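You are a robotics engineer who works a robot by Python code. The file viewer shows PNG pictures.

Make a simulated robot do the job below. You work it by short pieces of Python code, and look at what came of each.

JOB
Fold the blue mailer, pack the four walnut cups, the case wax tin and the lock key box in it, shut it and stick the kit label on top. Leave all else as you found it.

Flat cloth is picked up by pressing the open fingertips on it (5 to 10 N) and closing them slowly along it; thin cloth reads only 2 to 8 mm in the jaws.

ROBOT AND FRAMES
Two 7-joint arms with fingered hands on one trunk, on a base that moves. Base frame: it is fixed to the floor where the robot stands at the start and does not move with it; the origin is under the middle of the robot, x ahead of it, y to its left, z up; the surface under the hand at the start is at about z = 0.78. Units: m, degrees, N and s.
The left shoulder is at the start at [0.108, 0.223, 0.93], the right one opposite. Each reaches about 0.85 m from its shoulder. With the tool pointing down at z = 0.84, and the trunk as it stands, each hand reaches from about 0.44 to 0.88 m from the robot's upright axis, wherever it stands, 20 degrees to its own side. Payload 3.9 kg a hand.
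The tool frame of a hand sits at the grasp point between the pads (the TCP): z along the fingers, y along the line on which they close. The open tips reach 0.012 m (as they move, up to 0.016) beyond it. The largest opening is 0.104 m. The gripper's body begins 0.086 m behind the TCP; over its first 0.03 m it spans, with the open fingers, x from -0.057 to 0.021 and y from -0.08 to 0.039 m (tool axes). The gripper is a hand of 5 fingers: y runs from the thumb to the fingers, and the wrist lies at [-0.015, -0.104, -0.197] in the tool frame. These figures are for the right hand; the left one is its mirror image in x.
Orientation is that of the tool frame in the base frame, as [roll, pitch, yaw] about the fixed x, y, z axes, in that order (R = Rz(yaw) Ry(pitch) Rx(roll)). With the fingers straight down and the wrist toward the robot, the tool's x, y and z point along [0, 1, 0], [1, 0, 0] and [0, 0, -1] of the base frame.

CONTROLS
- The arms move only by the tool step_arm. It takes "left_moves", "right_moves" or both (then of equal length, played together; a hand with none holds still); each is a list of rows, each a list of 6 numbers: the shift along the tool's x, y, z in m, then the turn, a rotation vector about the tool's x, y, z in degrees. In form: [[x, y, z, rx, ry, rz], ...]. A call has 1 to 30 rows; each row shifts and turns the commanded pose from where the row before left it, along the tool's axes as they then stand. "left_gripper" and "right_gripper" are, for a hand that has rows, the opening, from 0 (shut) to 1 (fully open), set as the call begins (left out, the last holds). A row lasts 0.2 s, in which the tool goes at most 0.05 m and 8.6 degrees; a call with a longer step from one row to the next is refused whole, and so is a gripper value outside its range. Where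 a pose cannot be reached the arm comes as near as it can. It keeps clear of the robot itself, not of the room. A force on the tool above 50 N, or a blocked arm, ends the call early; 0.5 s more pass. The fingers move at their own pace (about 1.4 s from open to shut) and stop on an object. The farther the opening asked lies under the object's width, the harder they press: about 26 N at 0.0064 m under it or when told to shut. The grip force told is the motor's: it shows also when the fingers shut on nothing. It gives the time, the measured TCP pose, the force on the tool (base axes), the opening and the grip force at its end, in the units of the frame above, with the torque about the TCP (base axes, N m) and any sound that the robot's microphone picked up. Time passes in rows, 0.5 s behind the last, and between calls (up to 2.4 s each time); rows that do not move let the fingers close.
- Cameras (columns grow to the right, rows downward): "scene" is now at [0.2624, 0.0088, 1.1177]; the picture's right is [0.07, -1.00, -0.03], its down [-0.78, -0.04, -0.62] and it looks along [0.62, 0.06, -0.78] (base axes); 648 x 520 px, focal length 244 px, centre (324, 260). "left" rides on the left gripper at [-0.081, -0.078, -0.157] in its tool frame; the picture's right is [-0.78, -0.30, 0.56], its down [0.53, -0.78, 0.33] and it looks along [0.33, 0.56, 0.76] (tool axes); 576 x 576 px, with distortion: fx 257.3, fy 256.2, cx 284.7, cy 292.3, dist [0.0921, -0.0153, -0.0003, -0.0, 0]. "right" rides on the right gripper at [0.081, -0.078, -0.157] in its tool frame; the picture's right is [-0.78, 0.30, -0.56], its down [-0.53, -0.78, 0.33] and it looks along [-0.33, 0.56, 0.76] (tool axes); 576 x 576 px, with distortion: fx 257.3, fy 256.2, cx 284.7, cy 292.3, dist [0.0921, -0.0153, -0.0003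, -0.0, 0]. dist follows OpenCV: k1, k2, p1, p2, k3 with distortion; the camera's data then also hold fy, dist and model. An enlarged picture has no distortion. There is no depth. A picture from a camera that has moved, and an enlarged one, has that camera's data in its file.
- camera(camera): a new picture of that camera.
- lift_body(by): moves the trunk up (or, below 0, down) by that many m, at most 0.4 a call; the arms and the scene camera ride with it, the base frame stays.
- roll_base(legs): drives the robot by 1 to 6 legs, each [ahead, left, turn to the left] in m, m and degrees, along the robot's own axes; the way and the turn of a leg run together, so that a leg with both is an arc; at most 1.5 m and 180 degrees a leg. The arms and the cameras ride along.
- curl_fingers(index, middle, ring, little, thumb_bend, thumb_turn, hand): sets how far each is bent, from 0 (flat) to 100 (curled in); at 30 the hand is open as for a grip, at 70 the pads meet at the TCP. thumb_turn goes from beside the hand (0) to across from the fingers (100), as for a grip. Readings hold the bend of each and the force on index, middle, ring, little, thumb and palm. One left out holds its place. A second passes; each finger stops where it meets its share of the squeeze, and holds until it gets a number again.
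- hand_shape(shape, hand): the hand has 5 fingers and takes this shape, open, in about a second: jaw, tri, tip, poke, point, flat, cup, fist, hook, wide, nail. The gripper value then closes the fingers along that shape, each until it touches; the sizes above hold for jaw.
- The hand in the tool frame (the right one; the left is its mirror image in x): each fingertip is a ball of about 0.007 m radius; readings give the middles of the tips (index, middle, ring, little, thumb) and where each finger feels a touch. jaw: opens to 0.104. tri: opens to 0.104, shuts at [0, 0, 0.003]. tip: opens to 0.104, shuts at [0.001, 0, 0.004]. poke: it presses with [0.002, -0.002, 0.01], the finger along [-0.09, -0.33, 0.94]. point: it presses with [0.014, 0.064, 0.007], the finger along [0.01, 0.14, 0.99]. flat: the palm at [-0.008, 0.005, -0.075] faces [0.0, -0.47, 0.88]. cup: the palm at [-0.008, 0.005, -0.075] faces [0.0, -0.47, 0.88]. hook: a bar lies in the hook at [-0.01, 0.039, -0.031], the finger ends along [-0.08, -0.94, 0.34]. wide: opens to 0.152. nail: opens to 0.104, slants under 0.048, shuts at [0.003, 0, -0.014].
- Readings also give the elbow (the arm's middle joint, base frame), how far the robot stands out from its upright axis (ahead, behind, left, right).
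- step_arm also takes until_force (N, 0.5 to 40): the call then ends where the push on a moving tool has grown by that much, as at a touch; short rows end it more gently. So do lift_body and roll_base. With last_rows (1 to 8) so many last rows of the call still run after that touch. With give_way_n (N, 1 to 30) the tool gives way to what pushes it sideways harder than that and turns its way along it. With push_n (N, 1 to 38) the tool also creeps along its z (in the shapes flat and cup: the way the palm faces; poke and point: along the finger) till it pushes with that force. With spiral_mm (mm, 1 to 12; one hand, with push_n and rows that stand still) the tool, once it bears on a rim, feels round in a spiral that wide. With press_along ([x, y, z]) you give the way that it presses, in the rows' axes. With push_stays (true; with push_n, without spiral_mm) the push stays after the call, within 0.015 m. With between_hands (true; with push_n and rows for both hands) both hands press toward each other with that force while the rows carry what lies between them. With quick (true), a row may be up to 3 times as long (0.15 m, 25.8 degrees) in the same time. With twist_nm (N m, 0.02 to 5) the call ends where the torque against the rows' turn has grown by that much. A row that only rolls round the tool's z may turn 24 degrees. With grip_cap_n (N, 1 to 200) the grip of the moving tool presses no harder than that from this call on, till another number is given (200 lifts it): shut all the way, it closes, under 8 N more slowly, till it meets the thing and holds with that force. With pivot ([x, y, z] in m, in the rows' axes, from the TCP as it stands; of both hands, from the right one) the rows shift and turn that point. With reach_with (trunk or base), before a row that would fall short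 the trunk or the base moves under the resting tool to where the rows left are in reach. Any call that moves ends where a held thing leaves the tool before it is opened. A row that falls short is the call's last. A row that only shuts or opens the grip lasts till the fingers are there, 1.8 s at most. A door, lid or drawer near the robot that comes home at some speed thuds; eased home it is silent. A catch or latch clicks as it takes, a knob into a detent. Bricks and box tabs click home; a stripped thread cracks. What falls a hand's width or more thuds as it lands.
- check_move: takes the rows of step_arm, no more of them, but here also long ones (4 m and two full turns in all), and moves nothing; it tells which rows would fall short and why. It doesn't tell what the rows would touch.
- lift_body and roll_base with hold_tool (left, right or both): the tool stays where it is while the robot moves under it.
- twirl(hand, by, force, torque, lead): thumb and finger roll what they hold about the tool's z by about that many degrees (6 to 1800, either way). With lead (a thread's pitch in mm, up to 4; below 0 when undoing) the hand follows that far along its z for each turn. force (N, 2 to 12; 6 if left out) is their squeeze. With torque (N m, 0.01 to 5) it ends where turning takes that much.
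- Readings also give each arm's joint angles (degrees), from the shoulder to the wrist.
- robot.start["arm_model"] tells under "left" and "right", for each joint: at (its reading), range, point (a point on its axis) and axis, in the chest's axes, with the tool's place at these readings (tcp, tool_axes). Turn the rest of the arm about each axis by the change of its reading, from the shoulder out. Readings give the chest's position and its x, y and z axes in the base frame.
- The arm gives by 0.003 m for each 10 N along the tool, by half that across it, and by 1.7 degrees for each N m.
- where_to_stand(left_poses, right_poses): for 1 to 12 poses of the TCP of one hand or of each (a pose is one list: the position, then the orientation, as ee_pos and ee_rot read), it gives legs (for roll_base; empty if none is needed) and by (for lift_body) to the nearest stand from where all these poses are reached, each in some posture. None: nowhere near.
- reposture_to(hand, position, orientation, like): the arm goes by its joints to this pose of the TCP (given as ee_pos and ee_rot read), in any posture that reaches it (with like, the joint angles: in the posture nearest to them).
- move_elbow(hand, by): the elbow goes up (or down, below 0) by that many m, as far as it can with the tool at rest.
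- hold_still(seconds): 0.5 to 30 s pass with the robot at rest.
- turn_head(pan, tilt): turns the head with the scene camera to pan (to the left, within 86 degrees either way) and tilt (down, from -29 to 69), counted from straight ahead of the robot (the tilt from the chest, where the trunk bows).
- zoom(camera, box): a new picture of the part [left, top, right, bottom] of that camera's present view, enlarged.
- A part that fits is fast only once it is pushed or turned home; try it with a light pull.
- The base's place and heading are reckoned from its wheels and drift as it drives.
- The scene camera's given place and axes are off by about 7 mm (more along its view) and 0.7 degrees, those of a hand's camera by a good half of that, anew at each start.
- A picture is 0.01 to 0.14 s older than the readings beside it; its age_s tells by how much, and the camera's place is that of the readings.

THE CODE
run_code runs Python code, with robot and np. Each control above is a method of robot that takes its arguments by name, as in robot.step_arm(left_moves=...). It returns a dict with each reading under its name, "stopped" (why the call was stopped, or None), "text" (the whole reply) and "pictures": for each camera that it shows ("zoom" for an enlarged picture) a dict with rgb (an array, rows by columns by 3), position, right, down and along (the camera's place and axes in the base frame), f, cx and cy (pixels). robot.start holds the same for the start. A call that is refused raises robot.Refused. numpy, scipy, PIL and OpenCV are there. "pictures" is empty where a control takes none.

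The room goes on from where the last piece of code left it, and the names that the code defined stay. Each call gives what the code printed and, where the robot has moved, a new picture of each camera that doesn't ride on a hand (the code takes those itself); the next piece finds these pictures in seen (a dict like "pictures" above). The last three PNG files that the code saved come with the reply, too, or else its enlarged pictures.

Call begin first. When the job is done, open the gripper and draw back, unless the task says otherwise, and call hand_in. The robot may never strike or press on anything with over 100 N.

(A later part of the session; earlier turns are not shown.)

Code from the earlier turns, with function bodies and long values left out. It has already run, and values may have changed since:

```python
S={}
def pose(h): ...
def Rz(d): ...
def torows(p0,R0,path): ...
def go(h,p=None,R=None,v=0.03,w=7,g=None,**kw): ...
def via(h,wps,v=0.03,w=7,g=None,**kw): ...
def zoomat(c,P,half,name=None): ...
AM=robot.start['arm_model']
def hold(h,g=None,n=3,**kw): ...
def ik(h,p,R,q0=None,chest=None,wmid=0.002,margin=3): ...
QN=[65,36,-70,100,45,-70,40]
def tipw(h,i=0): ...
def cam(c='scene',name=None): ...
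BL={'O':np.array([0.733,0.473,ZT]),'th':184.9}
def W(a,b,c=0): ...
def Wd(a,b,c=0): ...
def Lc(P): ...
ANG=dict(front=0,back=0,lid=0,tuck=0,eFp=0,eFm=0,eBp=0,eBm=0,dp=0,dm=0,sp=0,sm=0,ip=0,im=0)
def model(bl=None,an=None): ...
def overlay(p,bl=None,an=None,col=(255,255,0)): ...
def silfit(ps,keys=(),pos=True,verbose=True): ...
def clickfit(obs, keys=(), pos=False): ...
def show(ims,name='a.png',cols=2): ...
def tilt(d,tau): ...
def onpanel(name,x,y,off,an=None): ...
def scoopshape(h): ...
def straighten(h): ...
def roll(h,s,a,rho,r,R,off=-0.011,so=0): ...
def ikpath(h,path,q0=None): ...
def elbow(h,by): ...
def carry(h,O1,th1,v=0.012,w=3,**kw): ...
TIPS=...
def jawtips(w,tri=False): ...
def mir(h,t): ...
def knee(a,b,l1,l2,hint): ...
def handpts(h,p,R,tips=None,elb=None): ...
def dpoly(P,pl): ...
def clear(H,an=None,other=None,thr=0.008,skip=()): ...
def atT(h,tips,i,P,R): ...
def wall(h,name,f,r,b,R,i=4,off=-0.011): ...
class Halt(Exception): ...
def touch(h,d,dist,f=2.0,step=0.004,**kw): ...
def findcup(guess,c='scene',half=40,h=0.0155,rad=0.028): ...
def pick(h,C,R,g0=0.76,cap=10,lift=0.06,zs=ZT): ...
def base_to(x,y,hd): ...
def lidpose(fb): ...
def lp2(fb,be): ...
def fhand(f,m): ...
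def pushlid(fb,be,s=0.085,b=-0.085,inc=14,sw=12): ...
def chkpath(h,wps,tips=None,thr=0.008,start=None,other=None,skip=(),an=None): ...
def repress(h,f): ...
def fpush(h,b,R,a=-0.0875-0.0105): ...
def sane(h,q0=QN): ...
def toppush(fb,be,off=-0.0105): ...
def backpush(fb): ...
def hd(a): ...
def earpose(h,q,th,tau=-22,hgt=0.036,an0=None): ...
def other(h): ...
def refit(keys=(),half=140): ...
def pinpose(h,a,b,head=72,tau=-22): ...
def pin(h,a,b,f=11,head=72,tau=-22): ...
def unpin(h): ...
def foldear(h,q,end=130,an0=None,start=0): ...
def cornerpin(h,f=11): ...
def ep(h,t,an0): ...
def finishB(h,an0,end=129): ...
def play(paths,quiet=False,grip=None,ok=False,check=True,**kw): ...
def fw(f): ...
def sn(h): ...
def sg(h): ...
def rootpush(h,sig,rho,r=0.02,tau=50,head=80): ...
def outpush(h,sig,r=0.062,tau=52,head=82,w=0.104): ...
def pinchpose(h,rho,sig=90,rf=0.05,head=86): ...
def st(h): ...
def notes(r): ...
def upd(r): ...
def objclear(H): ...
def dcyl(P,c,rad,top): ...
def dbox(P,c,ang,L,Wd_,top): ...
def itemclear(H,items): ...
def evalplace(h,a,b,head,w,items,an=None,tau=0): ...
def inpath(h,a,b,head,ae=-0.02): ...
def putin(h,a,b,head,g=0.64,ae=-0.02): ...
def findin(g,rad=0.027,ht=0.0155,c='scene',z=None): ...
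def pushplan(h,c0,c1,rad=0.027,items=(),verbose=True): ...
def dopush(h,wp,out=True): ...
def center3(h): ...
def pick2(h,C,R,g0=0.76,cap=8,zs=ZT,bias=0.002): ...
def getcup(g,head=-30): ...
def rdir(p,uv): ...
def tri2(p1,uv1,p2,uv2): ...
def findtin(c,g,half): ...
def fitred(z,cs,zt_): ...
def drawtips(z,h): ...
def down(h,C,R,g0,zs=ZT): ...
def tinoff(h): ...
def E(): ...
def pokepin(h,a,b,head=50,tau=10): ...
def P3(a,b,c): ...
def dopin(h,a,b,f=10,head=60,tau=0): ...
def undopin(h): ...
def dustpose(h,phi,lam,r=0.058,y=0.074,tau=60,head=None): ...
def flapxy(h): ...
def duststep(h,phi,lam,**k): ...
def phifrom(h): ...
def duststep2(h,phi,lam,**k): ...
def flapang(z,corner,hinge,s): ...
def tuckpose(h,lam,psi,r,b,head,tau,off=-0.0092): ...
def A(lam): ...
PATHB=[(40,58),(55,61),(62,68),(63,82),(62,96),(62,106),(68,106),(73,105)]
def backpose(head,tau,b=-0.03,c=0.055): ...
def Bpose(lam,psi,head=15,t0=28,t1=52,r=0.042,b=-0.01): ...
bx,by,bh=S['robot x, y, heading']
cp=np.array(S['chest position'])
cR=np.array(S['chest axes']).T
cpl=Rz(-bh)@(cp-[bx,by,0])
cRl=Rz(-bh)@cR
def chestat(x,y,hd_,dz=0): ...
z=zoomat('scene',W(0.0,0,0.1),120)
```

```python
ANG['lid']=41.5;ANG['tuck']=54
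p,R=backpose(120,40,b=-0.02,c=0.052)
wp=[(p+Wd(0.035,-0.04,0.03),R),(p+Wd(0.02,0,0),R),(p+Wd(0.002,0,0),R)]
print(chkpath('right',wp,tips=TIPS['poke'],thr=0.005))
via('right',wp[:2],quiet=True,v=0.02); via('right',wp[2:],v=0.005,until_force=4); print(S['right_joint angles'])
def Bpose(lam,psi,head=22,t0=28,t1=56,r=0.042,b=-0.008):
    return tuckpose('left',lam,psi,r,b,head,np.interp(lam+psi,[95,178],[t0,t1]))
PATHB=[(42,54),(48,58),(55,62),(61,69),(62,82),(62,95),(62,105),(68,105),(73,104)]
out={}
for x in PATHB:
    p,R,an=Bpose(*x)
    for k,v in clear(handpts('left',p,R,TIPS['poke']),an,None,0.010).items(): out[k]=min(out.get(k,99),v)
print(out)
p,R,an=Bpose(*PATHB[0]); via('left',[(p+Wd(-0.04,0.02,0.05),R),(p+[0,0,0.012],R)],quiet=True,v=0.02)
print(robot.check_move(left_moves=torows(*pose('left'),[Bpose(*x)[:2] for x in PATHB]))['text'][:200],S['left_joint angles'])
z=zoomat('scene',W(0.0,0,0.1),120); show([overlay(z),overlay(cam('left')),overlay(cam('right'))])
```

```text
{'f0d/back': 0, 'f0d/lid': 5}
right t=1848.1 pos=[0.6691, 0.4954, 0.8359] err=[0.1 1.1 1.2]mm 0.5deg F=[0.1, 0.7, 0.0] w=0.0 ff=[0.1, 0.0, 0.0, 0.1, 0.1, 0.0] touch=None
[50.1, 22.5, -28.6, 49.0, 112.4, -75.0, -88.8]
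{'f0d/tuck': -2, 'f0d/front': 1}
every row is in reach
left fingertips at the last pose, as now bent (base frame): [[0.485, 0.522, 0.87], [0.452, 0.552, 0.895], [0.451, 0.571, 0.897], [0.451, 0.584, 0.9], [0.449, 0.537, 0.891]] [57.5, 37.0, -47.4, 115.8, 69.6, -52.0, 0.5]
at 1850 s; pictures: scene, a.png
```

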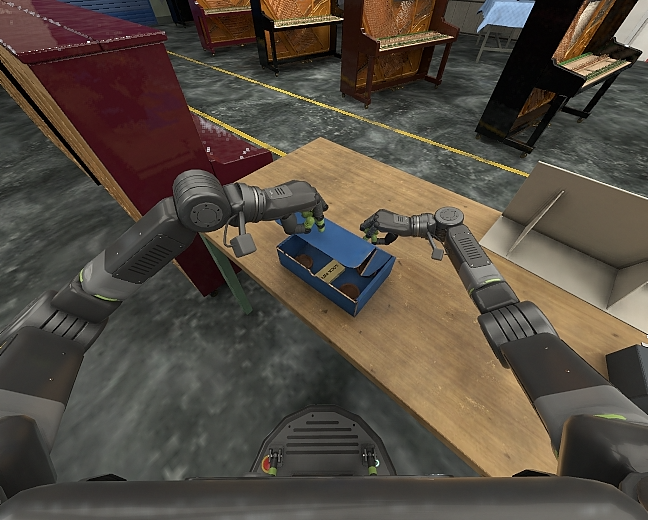

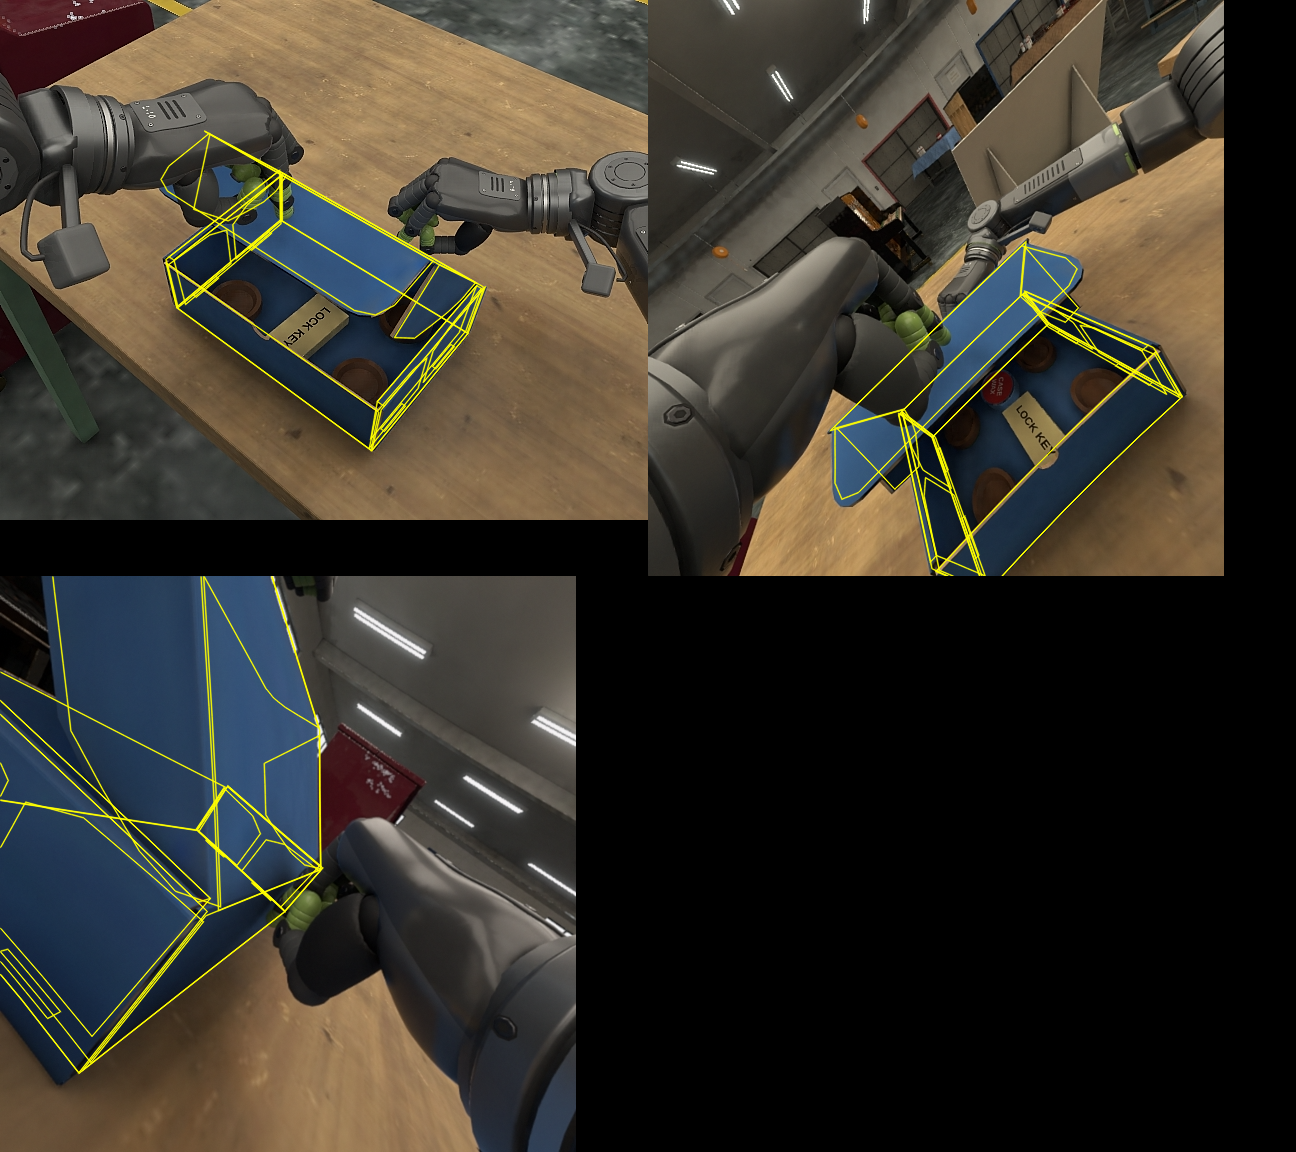

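```python
def lookB():
    z=zoomat('scene',W(-0.02,-0.02,0.08),85); r=cam('right'); l=cam('left'); silfit([z],['lid','tuck'],pos=False)
    o,u,v,n=model()[1]['tuck']; q=tipw('left',0)-o; print('finger on tuck',np.round([q@u,q@v,q@n],4),np.round(Lc(tipw('left',0)),4),S['left_finger forces'],S['left_wrist_force'],'back',S['right_finger forces'])
    return z,l,r
via('left',[Bpose(*x)[:2] for x in PATHB[:5]],v=0.006,w=4,until_force=10)
ANG['lid']=62;ANG['tuck']=80
z,l,r=lookB(); show([z,overlay(z),overlay(l),overlay(r)])
```

```text
left t=1855.1 pos=[0.4742, 0.5279, 0.9137] err=[-1.2 -0.4  0.9]mm 0.4deg F=[-1.5, -1.5, 1.4] w=0.0 ff=[2.5, 0.0, 0.0, 0.1, 0.0, 0.1] touch=[[0.0026, 0.0011, 0.0086], None, None, None, None]
O [0.57   0.5246 0.78  ] th 354.65 {'lid': np.float64(63.3), 'tuck': np.float64(71.8)}
finger on tuck [ 0.0416 -0.009  -0.0067] [-0.0966 -0.009   0.1309] [2.5, 0.0, 0.0, 0.1, 0.0, 0.1] [-1.5, -1.5, 1.4] back [1.6, 0.1, 0.0, 0.0, 0.0, 0.0]
at 1855 s; pictures: scene, a.png
```

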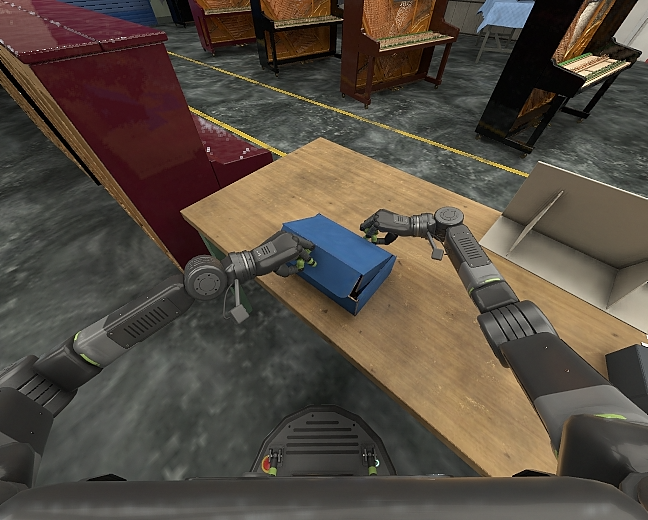

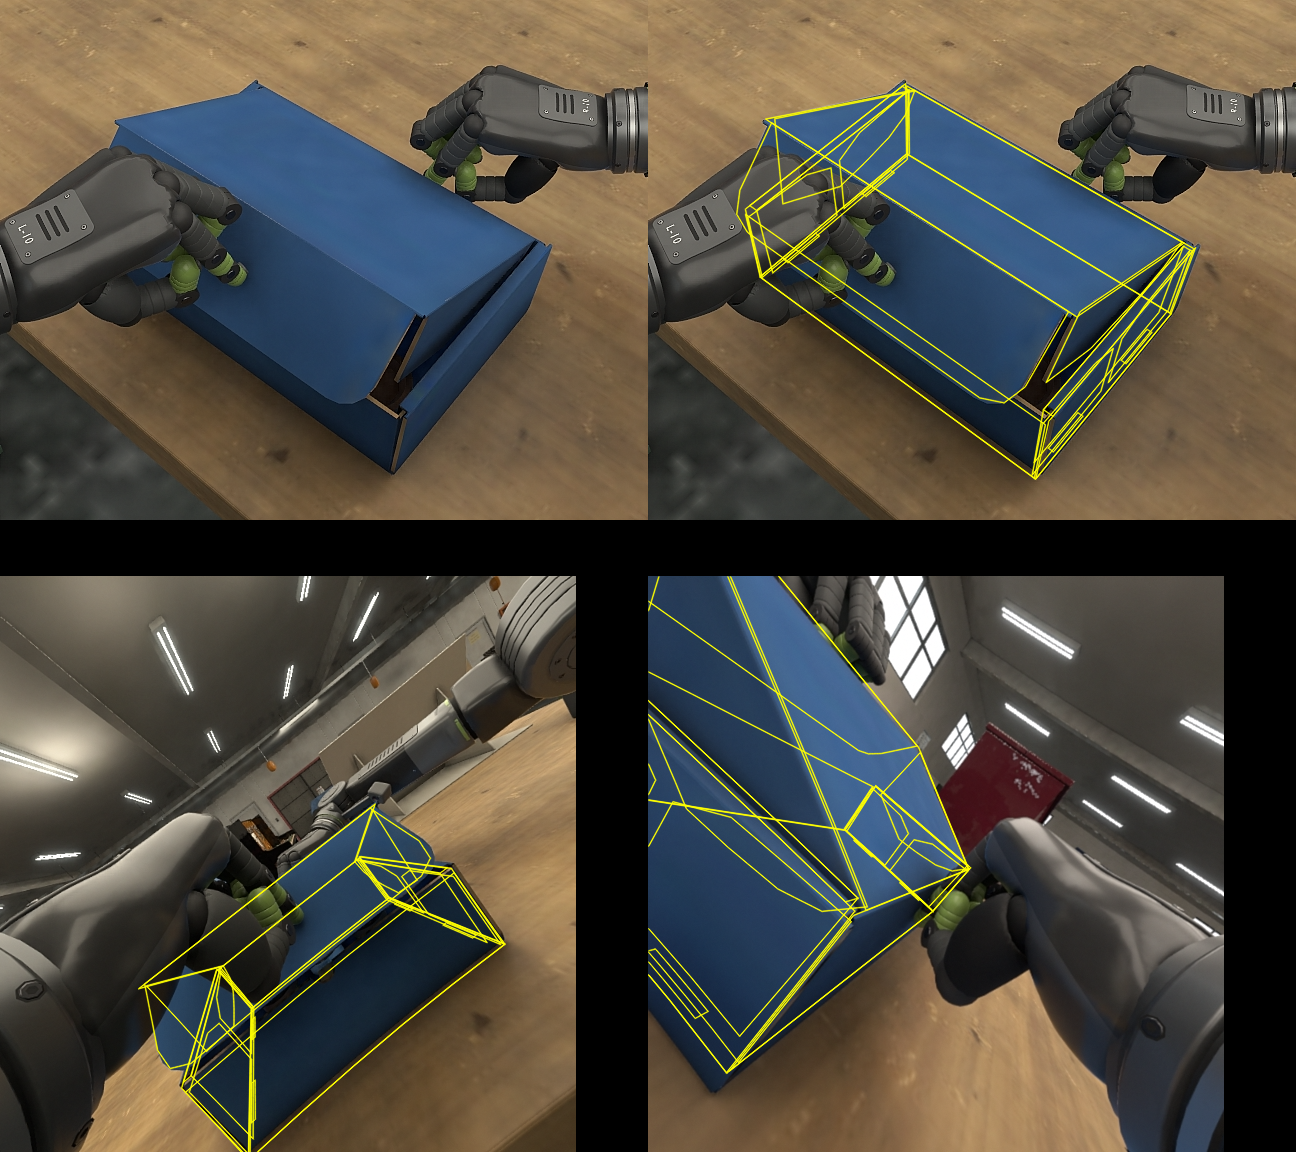

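```python
BL['O']=BL['O']+Wd(0.003,0,0)
def Bpose(lam,psi,head=22,t0=28,t1=56,r=0.042,b=-0.010,off=-0.007):
    return tuckpose('left',lam,psi,r,b,head,np.interp(lam+psi,[95,178],[t0,t1]),off)
via('left',[Bpose(*x)[:2] for x in ((61,85),(61,97))],v=0.004,w=3,until_force=10)
ANG['lid']=61;ANG['tuck']=95
z,l,r=lookB(); show([z,overlay(z),l,overlay(l)])
```

```text
left t=1856.8 pos=[0.4898, 0.5259, 0.9093] err=[0.5 0.9 1.9]mm 0.5deg F=[-4.4, 2.2, 2.5] w=0.0 ff=[5.4, 0.1, 0.0, 0.1, 0.0, 0.1] touch=[[0.0029, 0.0017, 0.008], None, None, None, None]
O [0.573  0.5244 0.78  ] th 354.65 {'lid': np.float64(62.5), 'tuck': np.float64(85.0)}
finger on tuck [ 0.0367 -0.0086 -0.001 ] [-0.0821 -0.0086  0.1272] [5.4, 0.1, 0.0, 0.1, 0.0, 0.1] [-4.4, 2.2, 2.5] back [4.2, 0.0, 0.1, 0.1, 0.0, 0.1]
at 1857 s; pictures: scene, a.png
```

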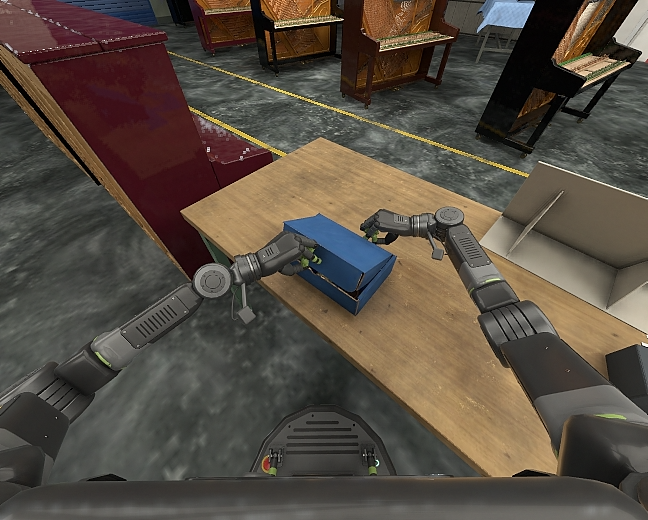

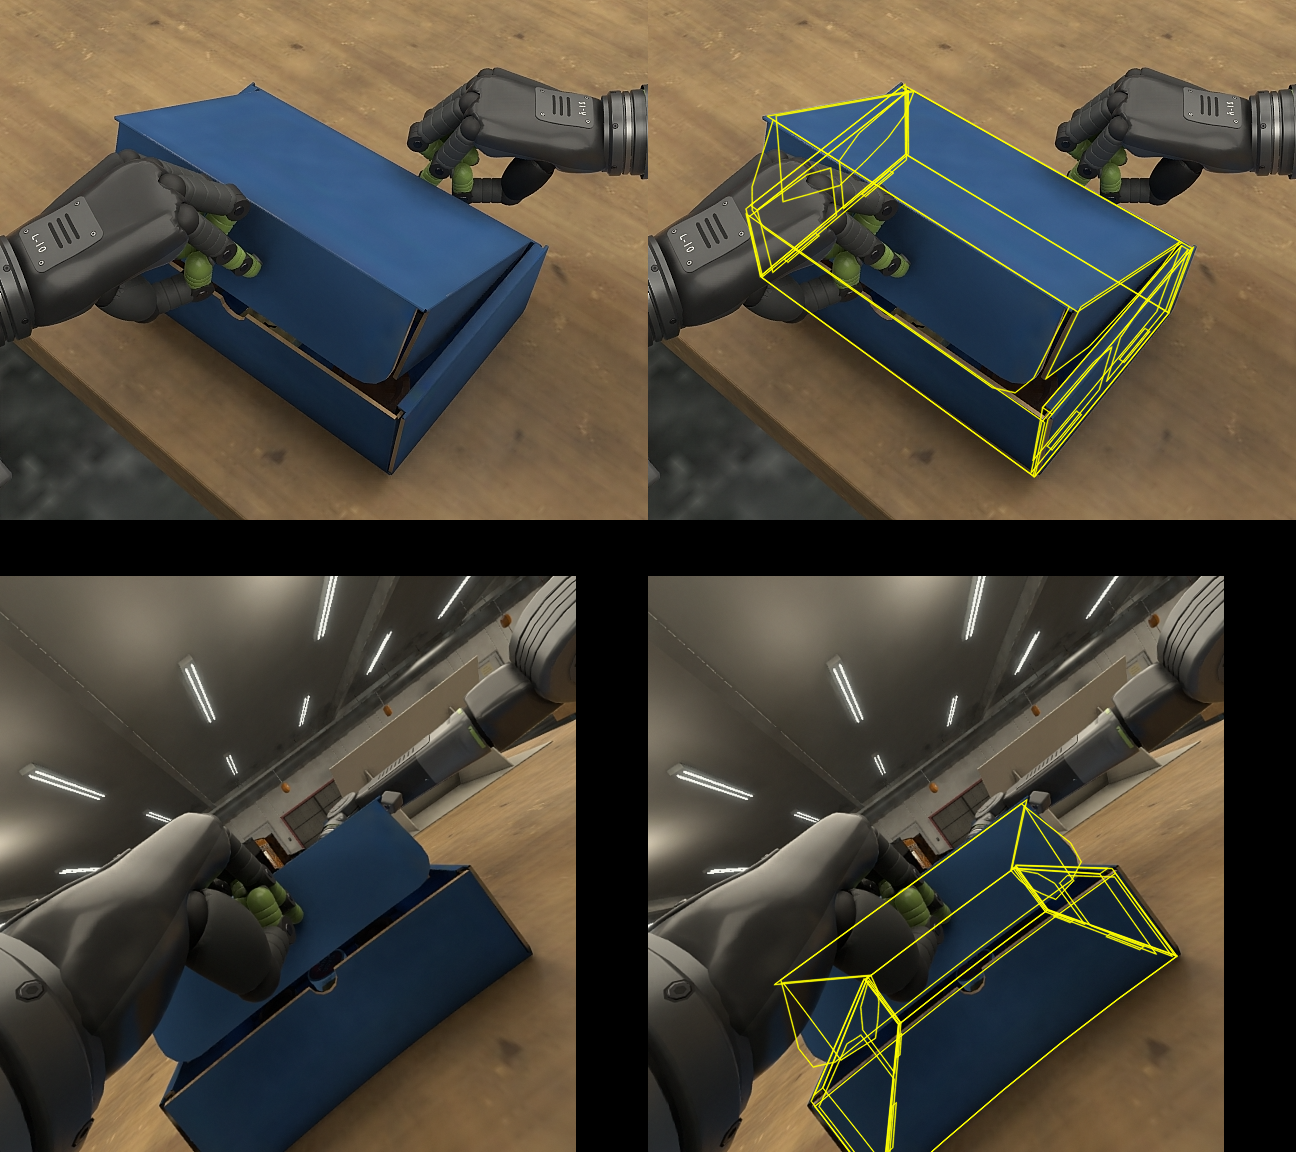

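```python
def psifrom():
    o,u,v,n=model(None,dict(ANG,tuck=0))[1]['tuck']; q=tipw('left',0)-o; x,y=q@u,q@n; return np.degrees(np.arctan2(y,x)+np.arcsin(0.008/np.hypot(x,y))),np.hypot(x,y)
def lookB():
    z=zoomat('scene',W(-0.02,-0.02,0.08),85); l=cam('left'); silfit([z],['lid'],pos=False,verbose=False); ANG['tuck'],rr=psifrom()
    print('lid',round(ANG['lid'],1),'tuck',round(ANG['tuck'],1),'r',round(rr,4),'tip',np.round(Lc(onpanel('tuck',0.071,0,0)),4),S['left_finger forces'],S['left_wrist_force'],'back',S['right_finger forces'])
    return z,l
via('left',[Bpose(*x,r=0.038)[:2] for x in ((61.5,101),(62,107))],v=0.003,w=3,until_force=10)
z,l=lookB(); z2=zoomat('scene',W(-0.08,-0.10,0.085),30); show([z2,overlay(z),l,overlay(l)])
```

```text
left t=1858.0 pos=[0.4948, 0.5252, 0.9061] err=[-1.1  0.7  1.1]mm 0.4deg F=[-6.4, 0.0, 2.9] w=0.0 ff=[6.1, 0.0, 0.0, 0.1, 0.0, 0.1] touch=[[0.0042, 0.0048, 0.0099], None, None, None, None]
lid 62.4 tuck 107.9 r 0.035 tip [-0.0733 -0.      0.088 ] [6.1, 0.0, 0.0, 0.1, 0.0, 0.1] [-6.4, 0.0, 2.9] back [5.3, 0.1, 0.0, 0.0, 0.1, 0.0]
at 1858 s; pictures: scene, a.png
```

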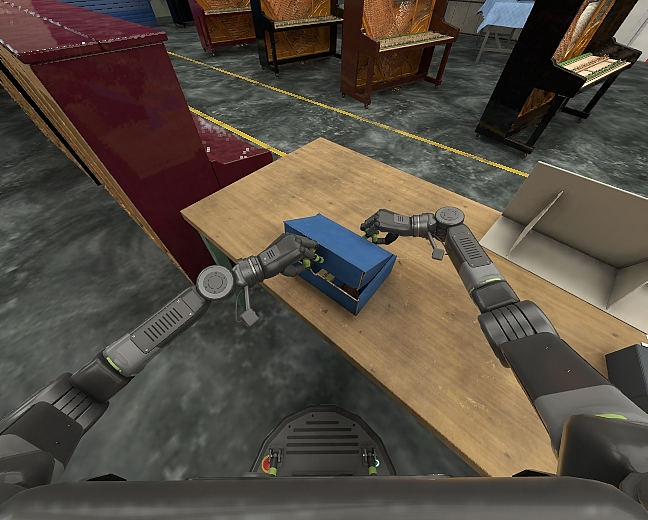

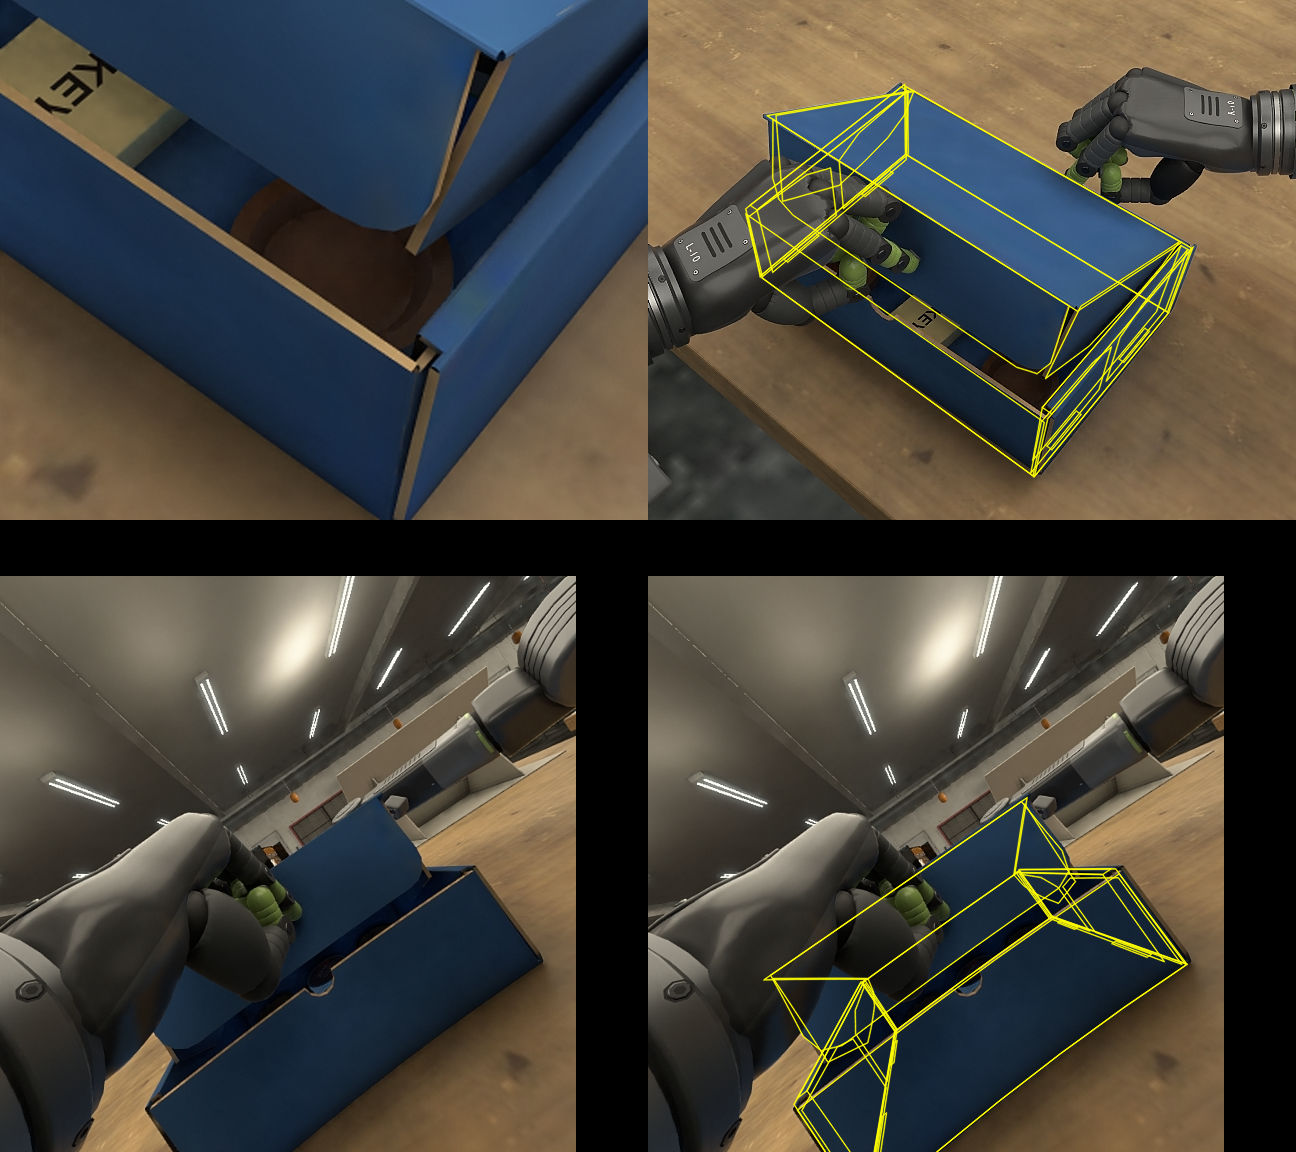

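```python
via('left',[Bpose(*x,r=0.038,b=-0.009)[:2] for x in ((66,106.5),(70,106),(74,105))],v=0.004,w=3,until_force=6)
ANG['lid']=73
z,l=lookB(); z2=zoomat('scene',W(-0.08,-0.10,0.085),30); show([z2,overlay(z),l,z])
```

```text
left t=1860.5 pos=[0.49, 0.5243, 0.8673] err=[ 0.8 -1.8 -3.1]mm 0.6deg F=[-2.4, 1.2, 0.8] w=0.0 ff=[2.3, 0.0, 0.0, 0.1, 0.0, 0.1] touch=[[0.0042, 0.0069, 0.0097], None, None, None, None]
lid 67.2 tuck 110.2 r 0.0579 tip [-0.0706 -0.      0.0742] [2.3, 0.0, 0.0, 0.1, 0.0, 0.1] [-2.4, 1.2, 0.8] back [2.0, 0.0, 0.0, 0.1, 0.0, 0.0]
at 1861 s; pictures: scene, a.png
```

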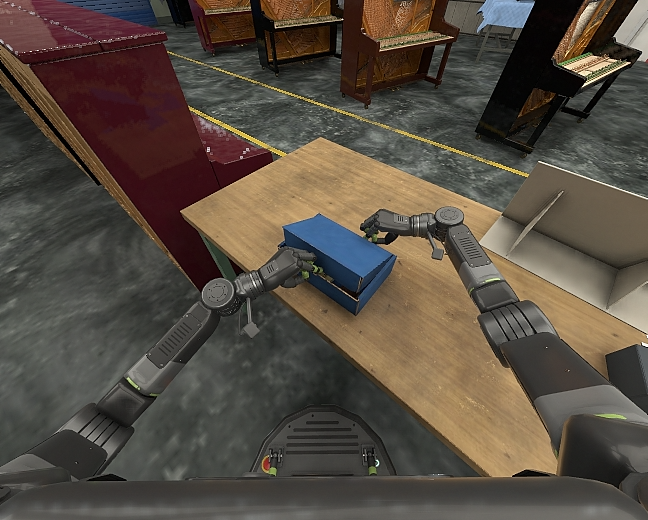

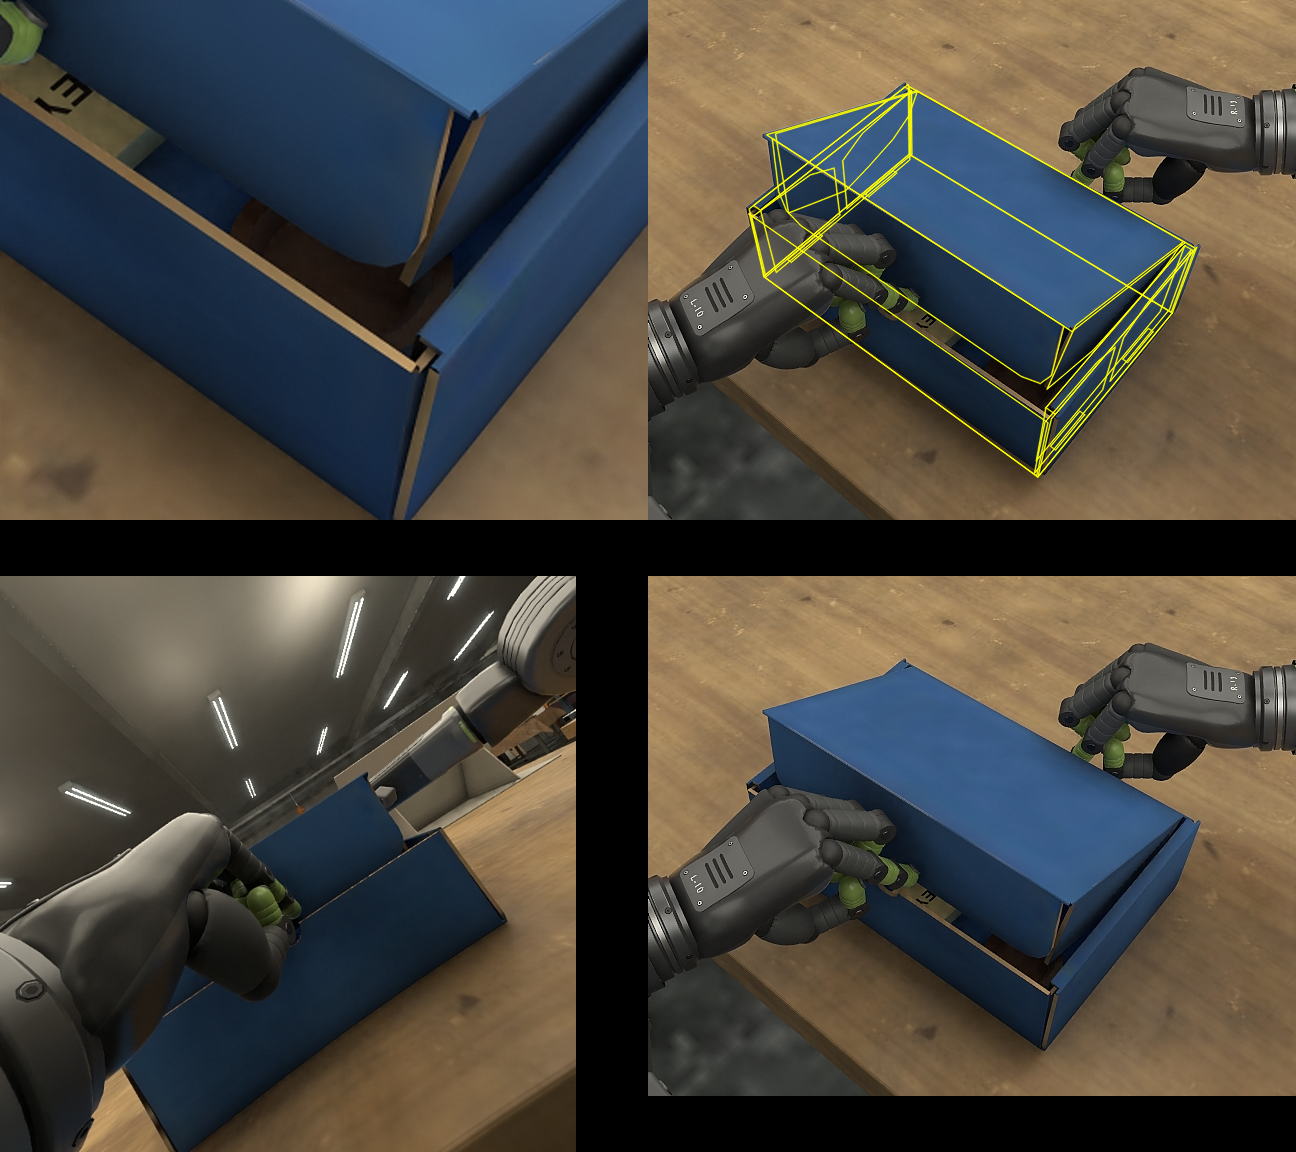

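```python
def lidpress(h,lam,s=0.115,b=-0.045,head=85,tau=18,off=-0.0085):
    R=tilt(hd(-sg(h)*head),tau); return atT(h,TIPS['poke'],0,onpanel('lid',s,b,off,{'lid':lam}),R),R
p0,R0=pose('right'); p,R=lidpress('right',67)
wp=[(p0+Wd(0.012,0,0.005),R0),(p0+Wd(0.015,-0.01,0.07),tilt(hd(105),30)),(p+Wd(0.02,0,0.035),R),(p+[0,0,0.01],R)]
HL=handpts('left',*pose('left'),TIPS['poke'])
print(chkpath('right',wp[1:],tips=TIPS['poke'],thr=0.008,start=wp[0],other=HL),clear(handpts('right',*lidpress('right',78),TIPS['poke']),{'lid':78},HL,0.008))
print(robot.check_move(right_moves=torows(p0,R0,wp+[lidpress('right',90)]))['text'][:100])
via('right',wp[:1],v=0.003,quiet=True); print(S['left_finger forces'])
via('right',wp[1:],v=0.018,quiet=True)
z,l=lookB(); z2=zoomat('scene',W(-0.08,-0.10,0.085),30); show([z2,overlay(z),l,cam('right')])
```

```text
{'hands': 75, 'f0d/lid': 7} {'f0d/lid': -2, 'hands': (56, 'f0d', 'f0d')}
every row is in reach
right fingertips at the last pose, as now bent (base frame): [[0.539, 0.478, 0
[1.8, 0.0, 0.0, 0.0, 0.1, 0.0]
lid 61.9 tuck 108.3 r 0.0726 tip [-0.0728 -0.      0.0891] [1.6, 0.1, 0.0, 0.0, 0.0, 0.0] [-2.0, 0.0, 1.2] back [0.7, 0.0, 0.1, 0.0, 0.0, 0.0]
at 1866 s; pictures: scene, a.png
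```

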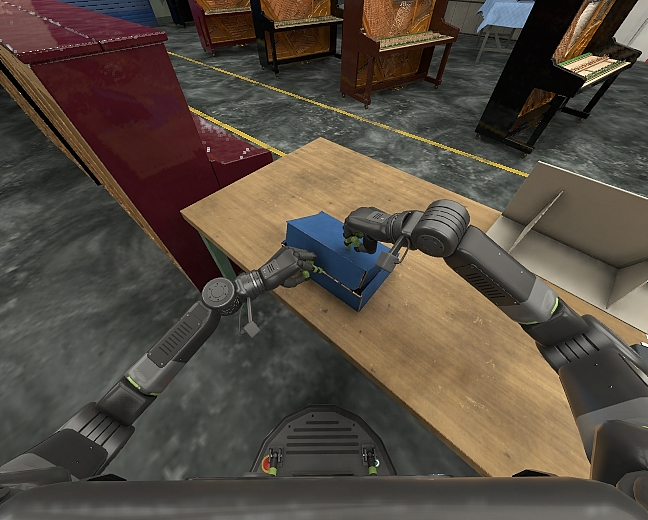

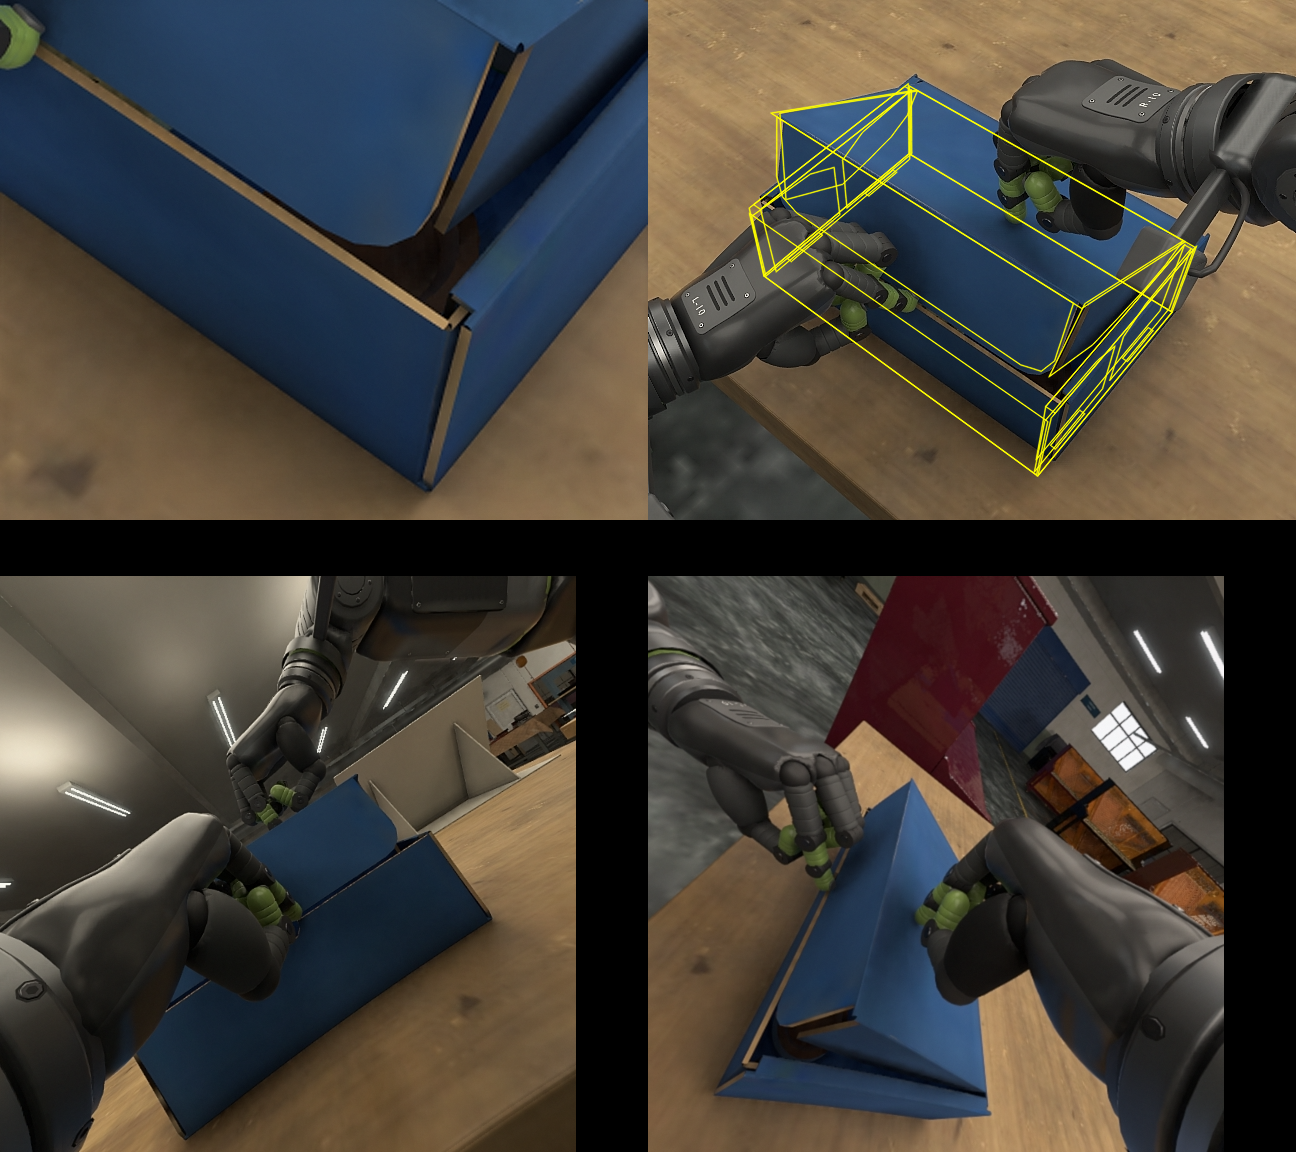

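```python
BL['O']=BL['O']+Wd(0.012,0,0); ANG['lid']=65; ANG['tuck']=98
clickfit([(z2,'front',0,(428,490)),(z2,'front',3,(449,325)),(z2,'lid',3,(522,46)),(z2,'tuck',7,(437,205)),(z,'lid',2,(128,110)),(z,'back',2,(268,80))],['lid','tuck'],pos=True)
print(np.round(Lc(onpanel('tuck',0.071,0,0)),4),psifrom(),np.round(Lc(tipw('left',0)),4),np.round(Lc(tipw('right',0)),4))
zr=zoomat('right',W(-0.085,-0.06,0.08),70); zl=zoomat('left',W(-0.085,-0.06,0.08),70)
show([overlay(z2),overlay(z),zr,zl])
```

```text
O [0.5864 0.5247 0.78  ] th 355.73 {'lid': 65.3, 'tuck': 98.6} res [-13.  -7.   2.   3.   7.   0.   2.   2.   3.   7.  -2.  -3.]
[-0.0848  0.      0.0819] (np.float64(95.81149784217243), np.float64(0.06750426913968867)) [-0.0944 -0.0116  0.0893] [-0.0283 -0.0457  0.1446]
at 1866 s; pictures: a.png
```

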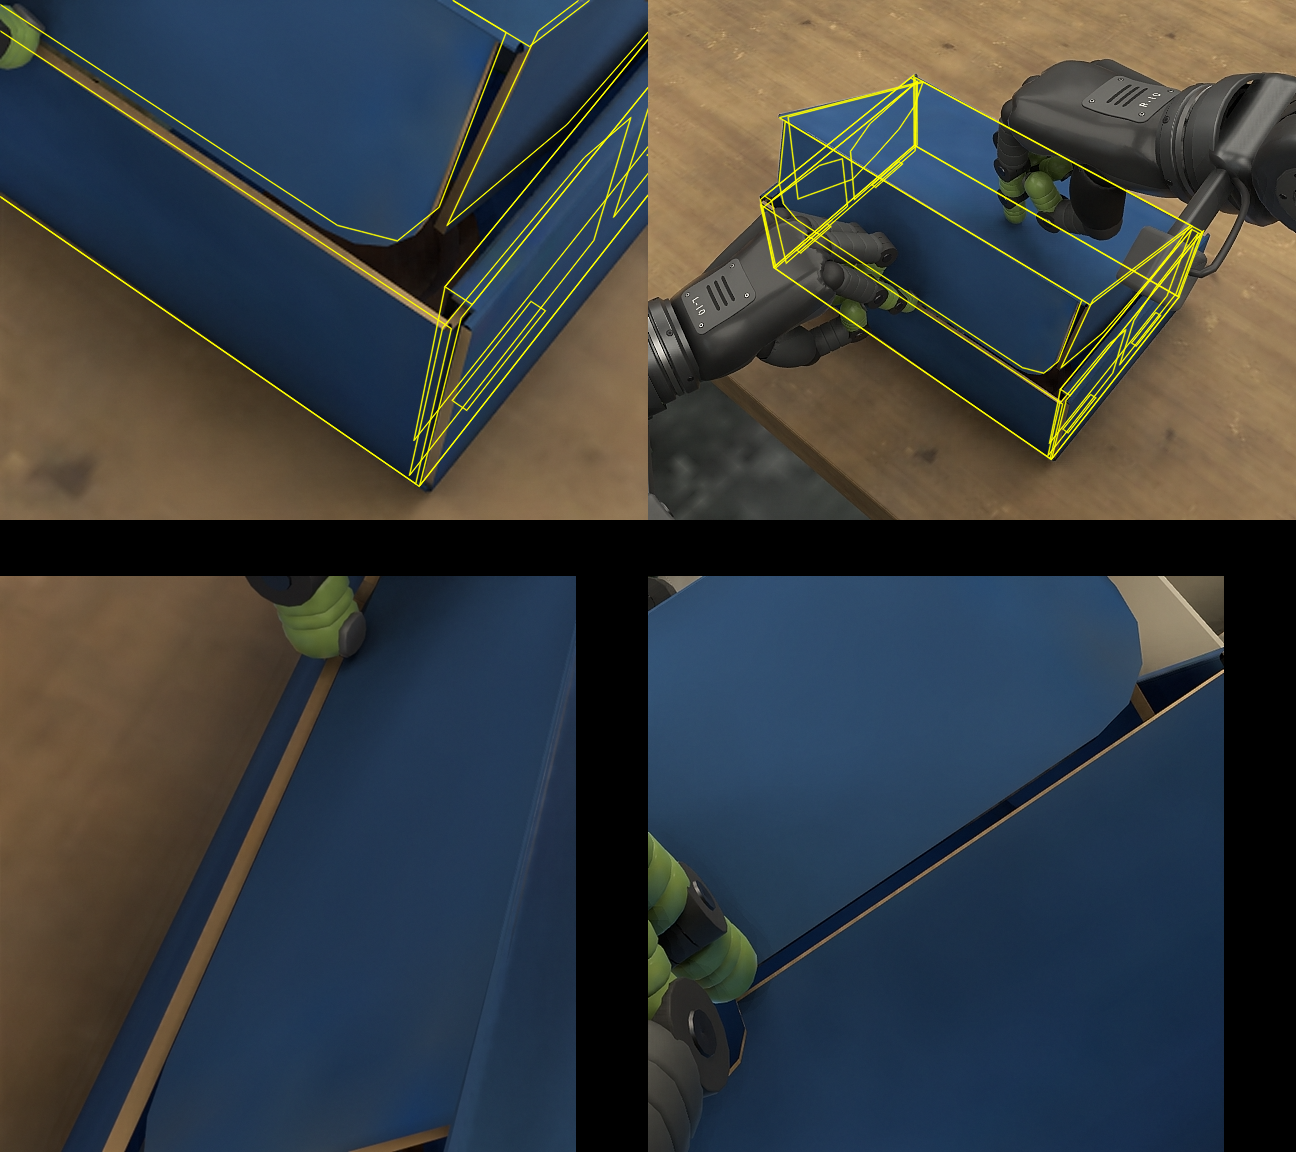

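```python
ANG['tuck']=97
o,u,v,n=model()[1]['tuck']; p,R=pose('left'); go('left',p-u*0.009+n*0.0005,R,v=0.003,quiet=True); print(S['left_finger forces'],S['right_finger forces'])
o,u,v,n=model()[1]['lid']; q=tipw('right',0)-o; print(np.round([q@u,q@v,q@n],4))
p,R=pose('right'); pt=p-u*(q@u-0.028)+v*0.02-n*0.0005
print(clear(handpts('right',pt,R,TIPS['poke']),None,None,0.008))
go('right',pt,R,v=0.012,quiet=True); print(S['left_finger forces'],S['right_finger forces'])
hold('right',None,10,push_n=4,push_stays=True,press_along=[float(a) for a in pose('right')[1].T@n])
q=tipw('right',0)-o; print(np.round([q@u,q@v,q@n],4),S['right_finger forces'],S['right_wrist_force'],S['left_finger forces'])
z=zoomat('scene',W(-0.02,-0.02,0.08),85); z2=zoomat('scene',W(-0.08,-0.10,0.085),30); zl=zoomat('left',W(-0.085,-0.06,0.08),70)
show([overlay(z2),overlay(z),zl,cam('right')])
```

```text
[2.1, 0.0, 0.0, 0.1, 0.0, 0.0] [1.4, 0.0, 0.1, 0.0, 0.0, 0.1]
[ 0.1321 -0.0482 -0.0101]
{'f0d/lid': -1}
[1.3, 0.0, 0.0, 0.0, 0.1, 0.0] [0.0, 0.1, 0.0, 0.0, 0.0, 0.0]
[ 0.0292 -0.0277 -0.0086] [3.7, 0.0, 0.0, 0.0, 0.0, 0.0] [1.4, -1.6, 3.3] [1.9, 0.1, 0.1, 0.0, 0.0, 0.0]
at 1871 s; pictures: scene, a.png
```

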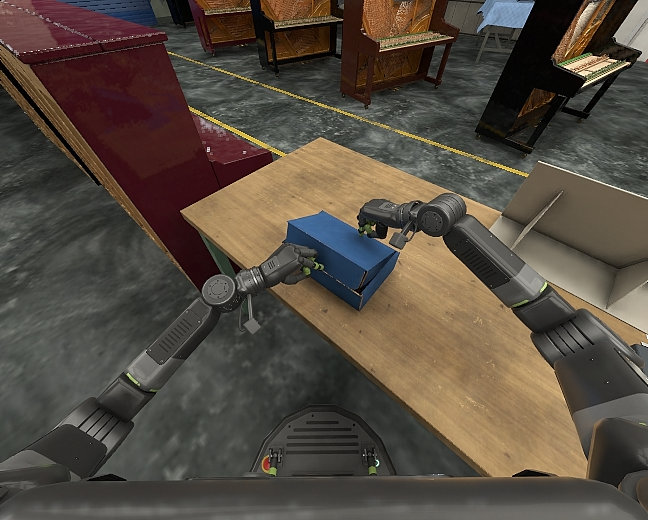

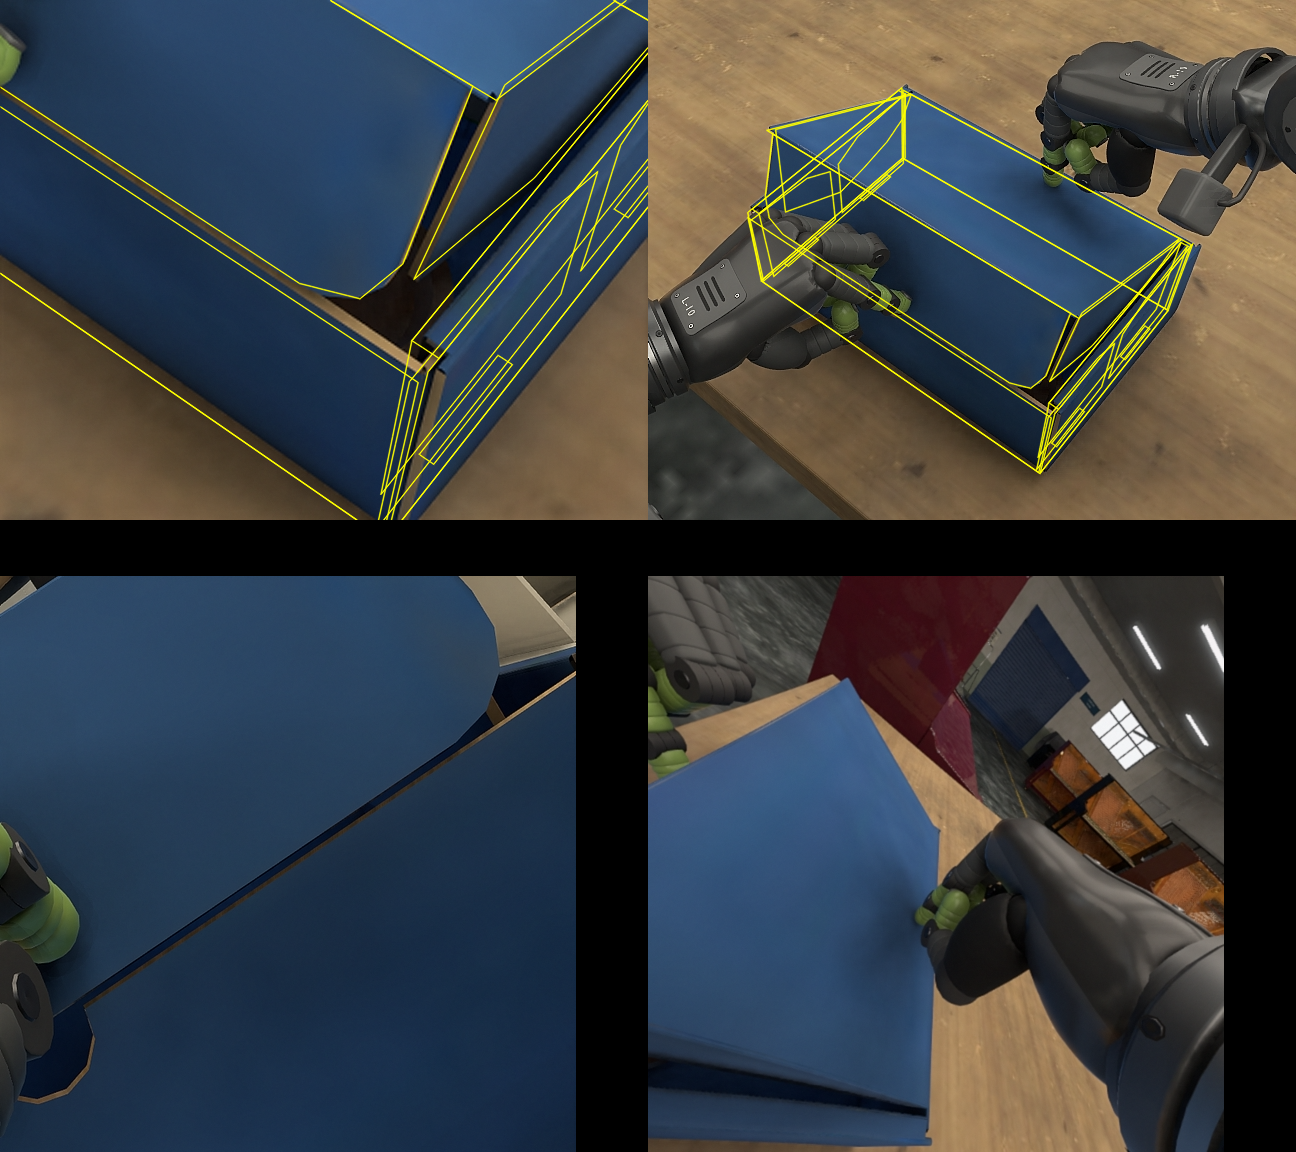

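```python
for k in range(2):
    p,R=pose('left'); go('left',p+Wd(0.0045,0,0.0003),R,v=0.002,quiet=True); print(np.round(Lc(tipw('left',0)),4),S['left_finger forces'],S['right_finger forces'])
z=zoomat('scene',W(-0.02,-0.02,0.08),85); z2=zoomat('scene',W(-0.08,-0.10,0.085),30); zl=zoomat('left',W(-0.085,-0.06,0.08),70)
show([z2,overlay(z),zl,cam('right')])
```

```text
[-0.0833 -0.0119  0.0977] [2.2, 0.1, 0.0, 0.0, 0.1, 0.0] [3.6, 0.0, 0.0, 0.0, 0.0, 0.0]
[-0.0803 -0.0122  0.0971] [2.6, 0.0, 0.1, 0.1, 0.0, 0.0] [5.3, 0.0, 0.0, 0.1, 0.0, 0.0]
at 1873 s; pictures: scene, a.png
```

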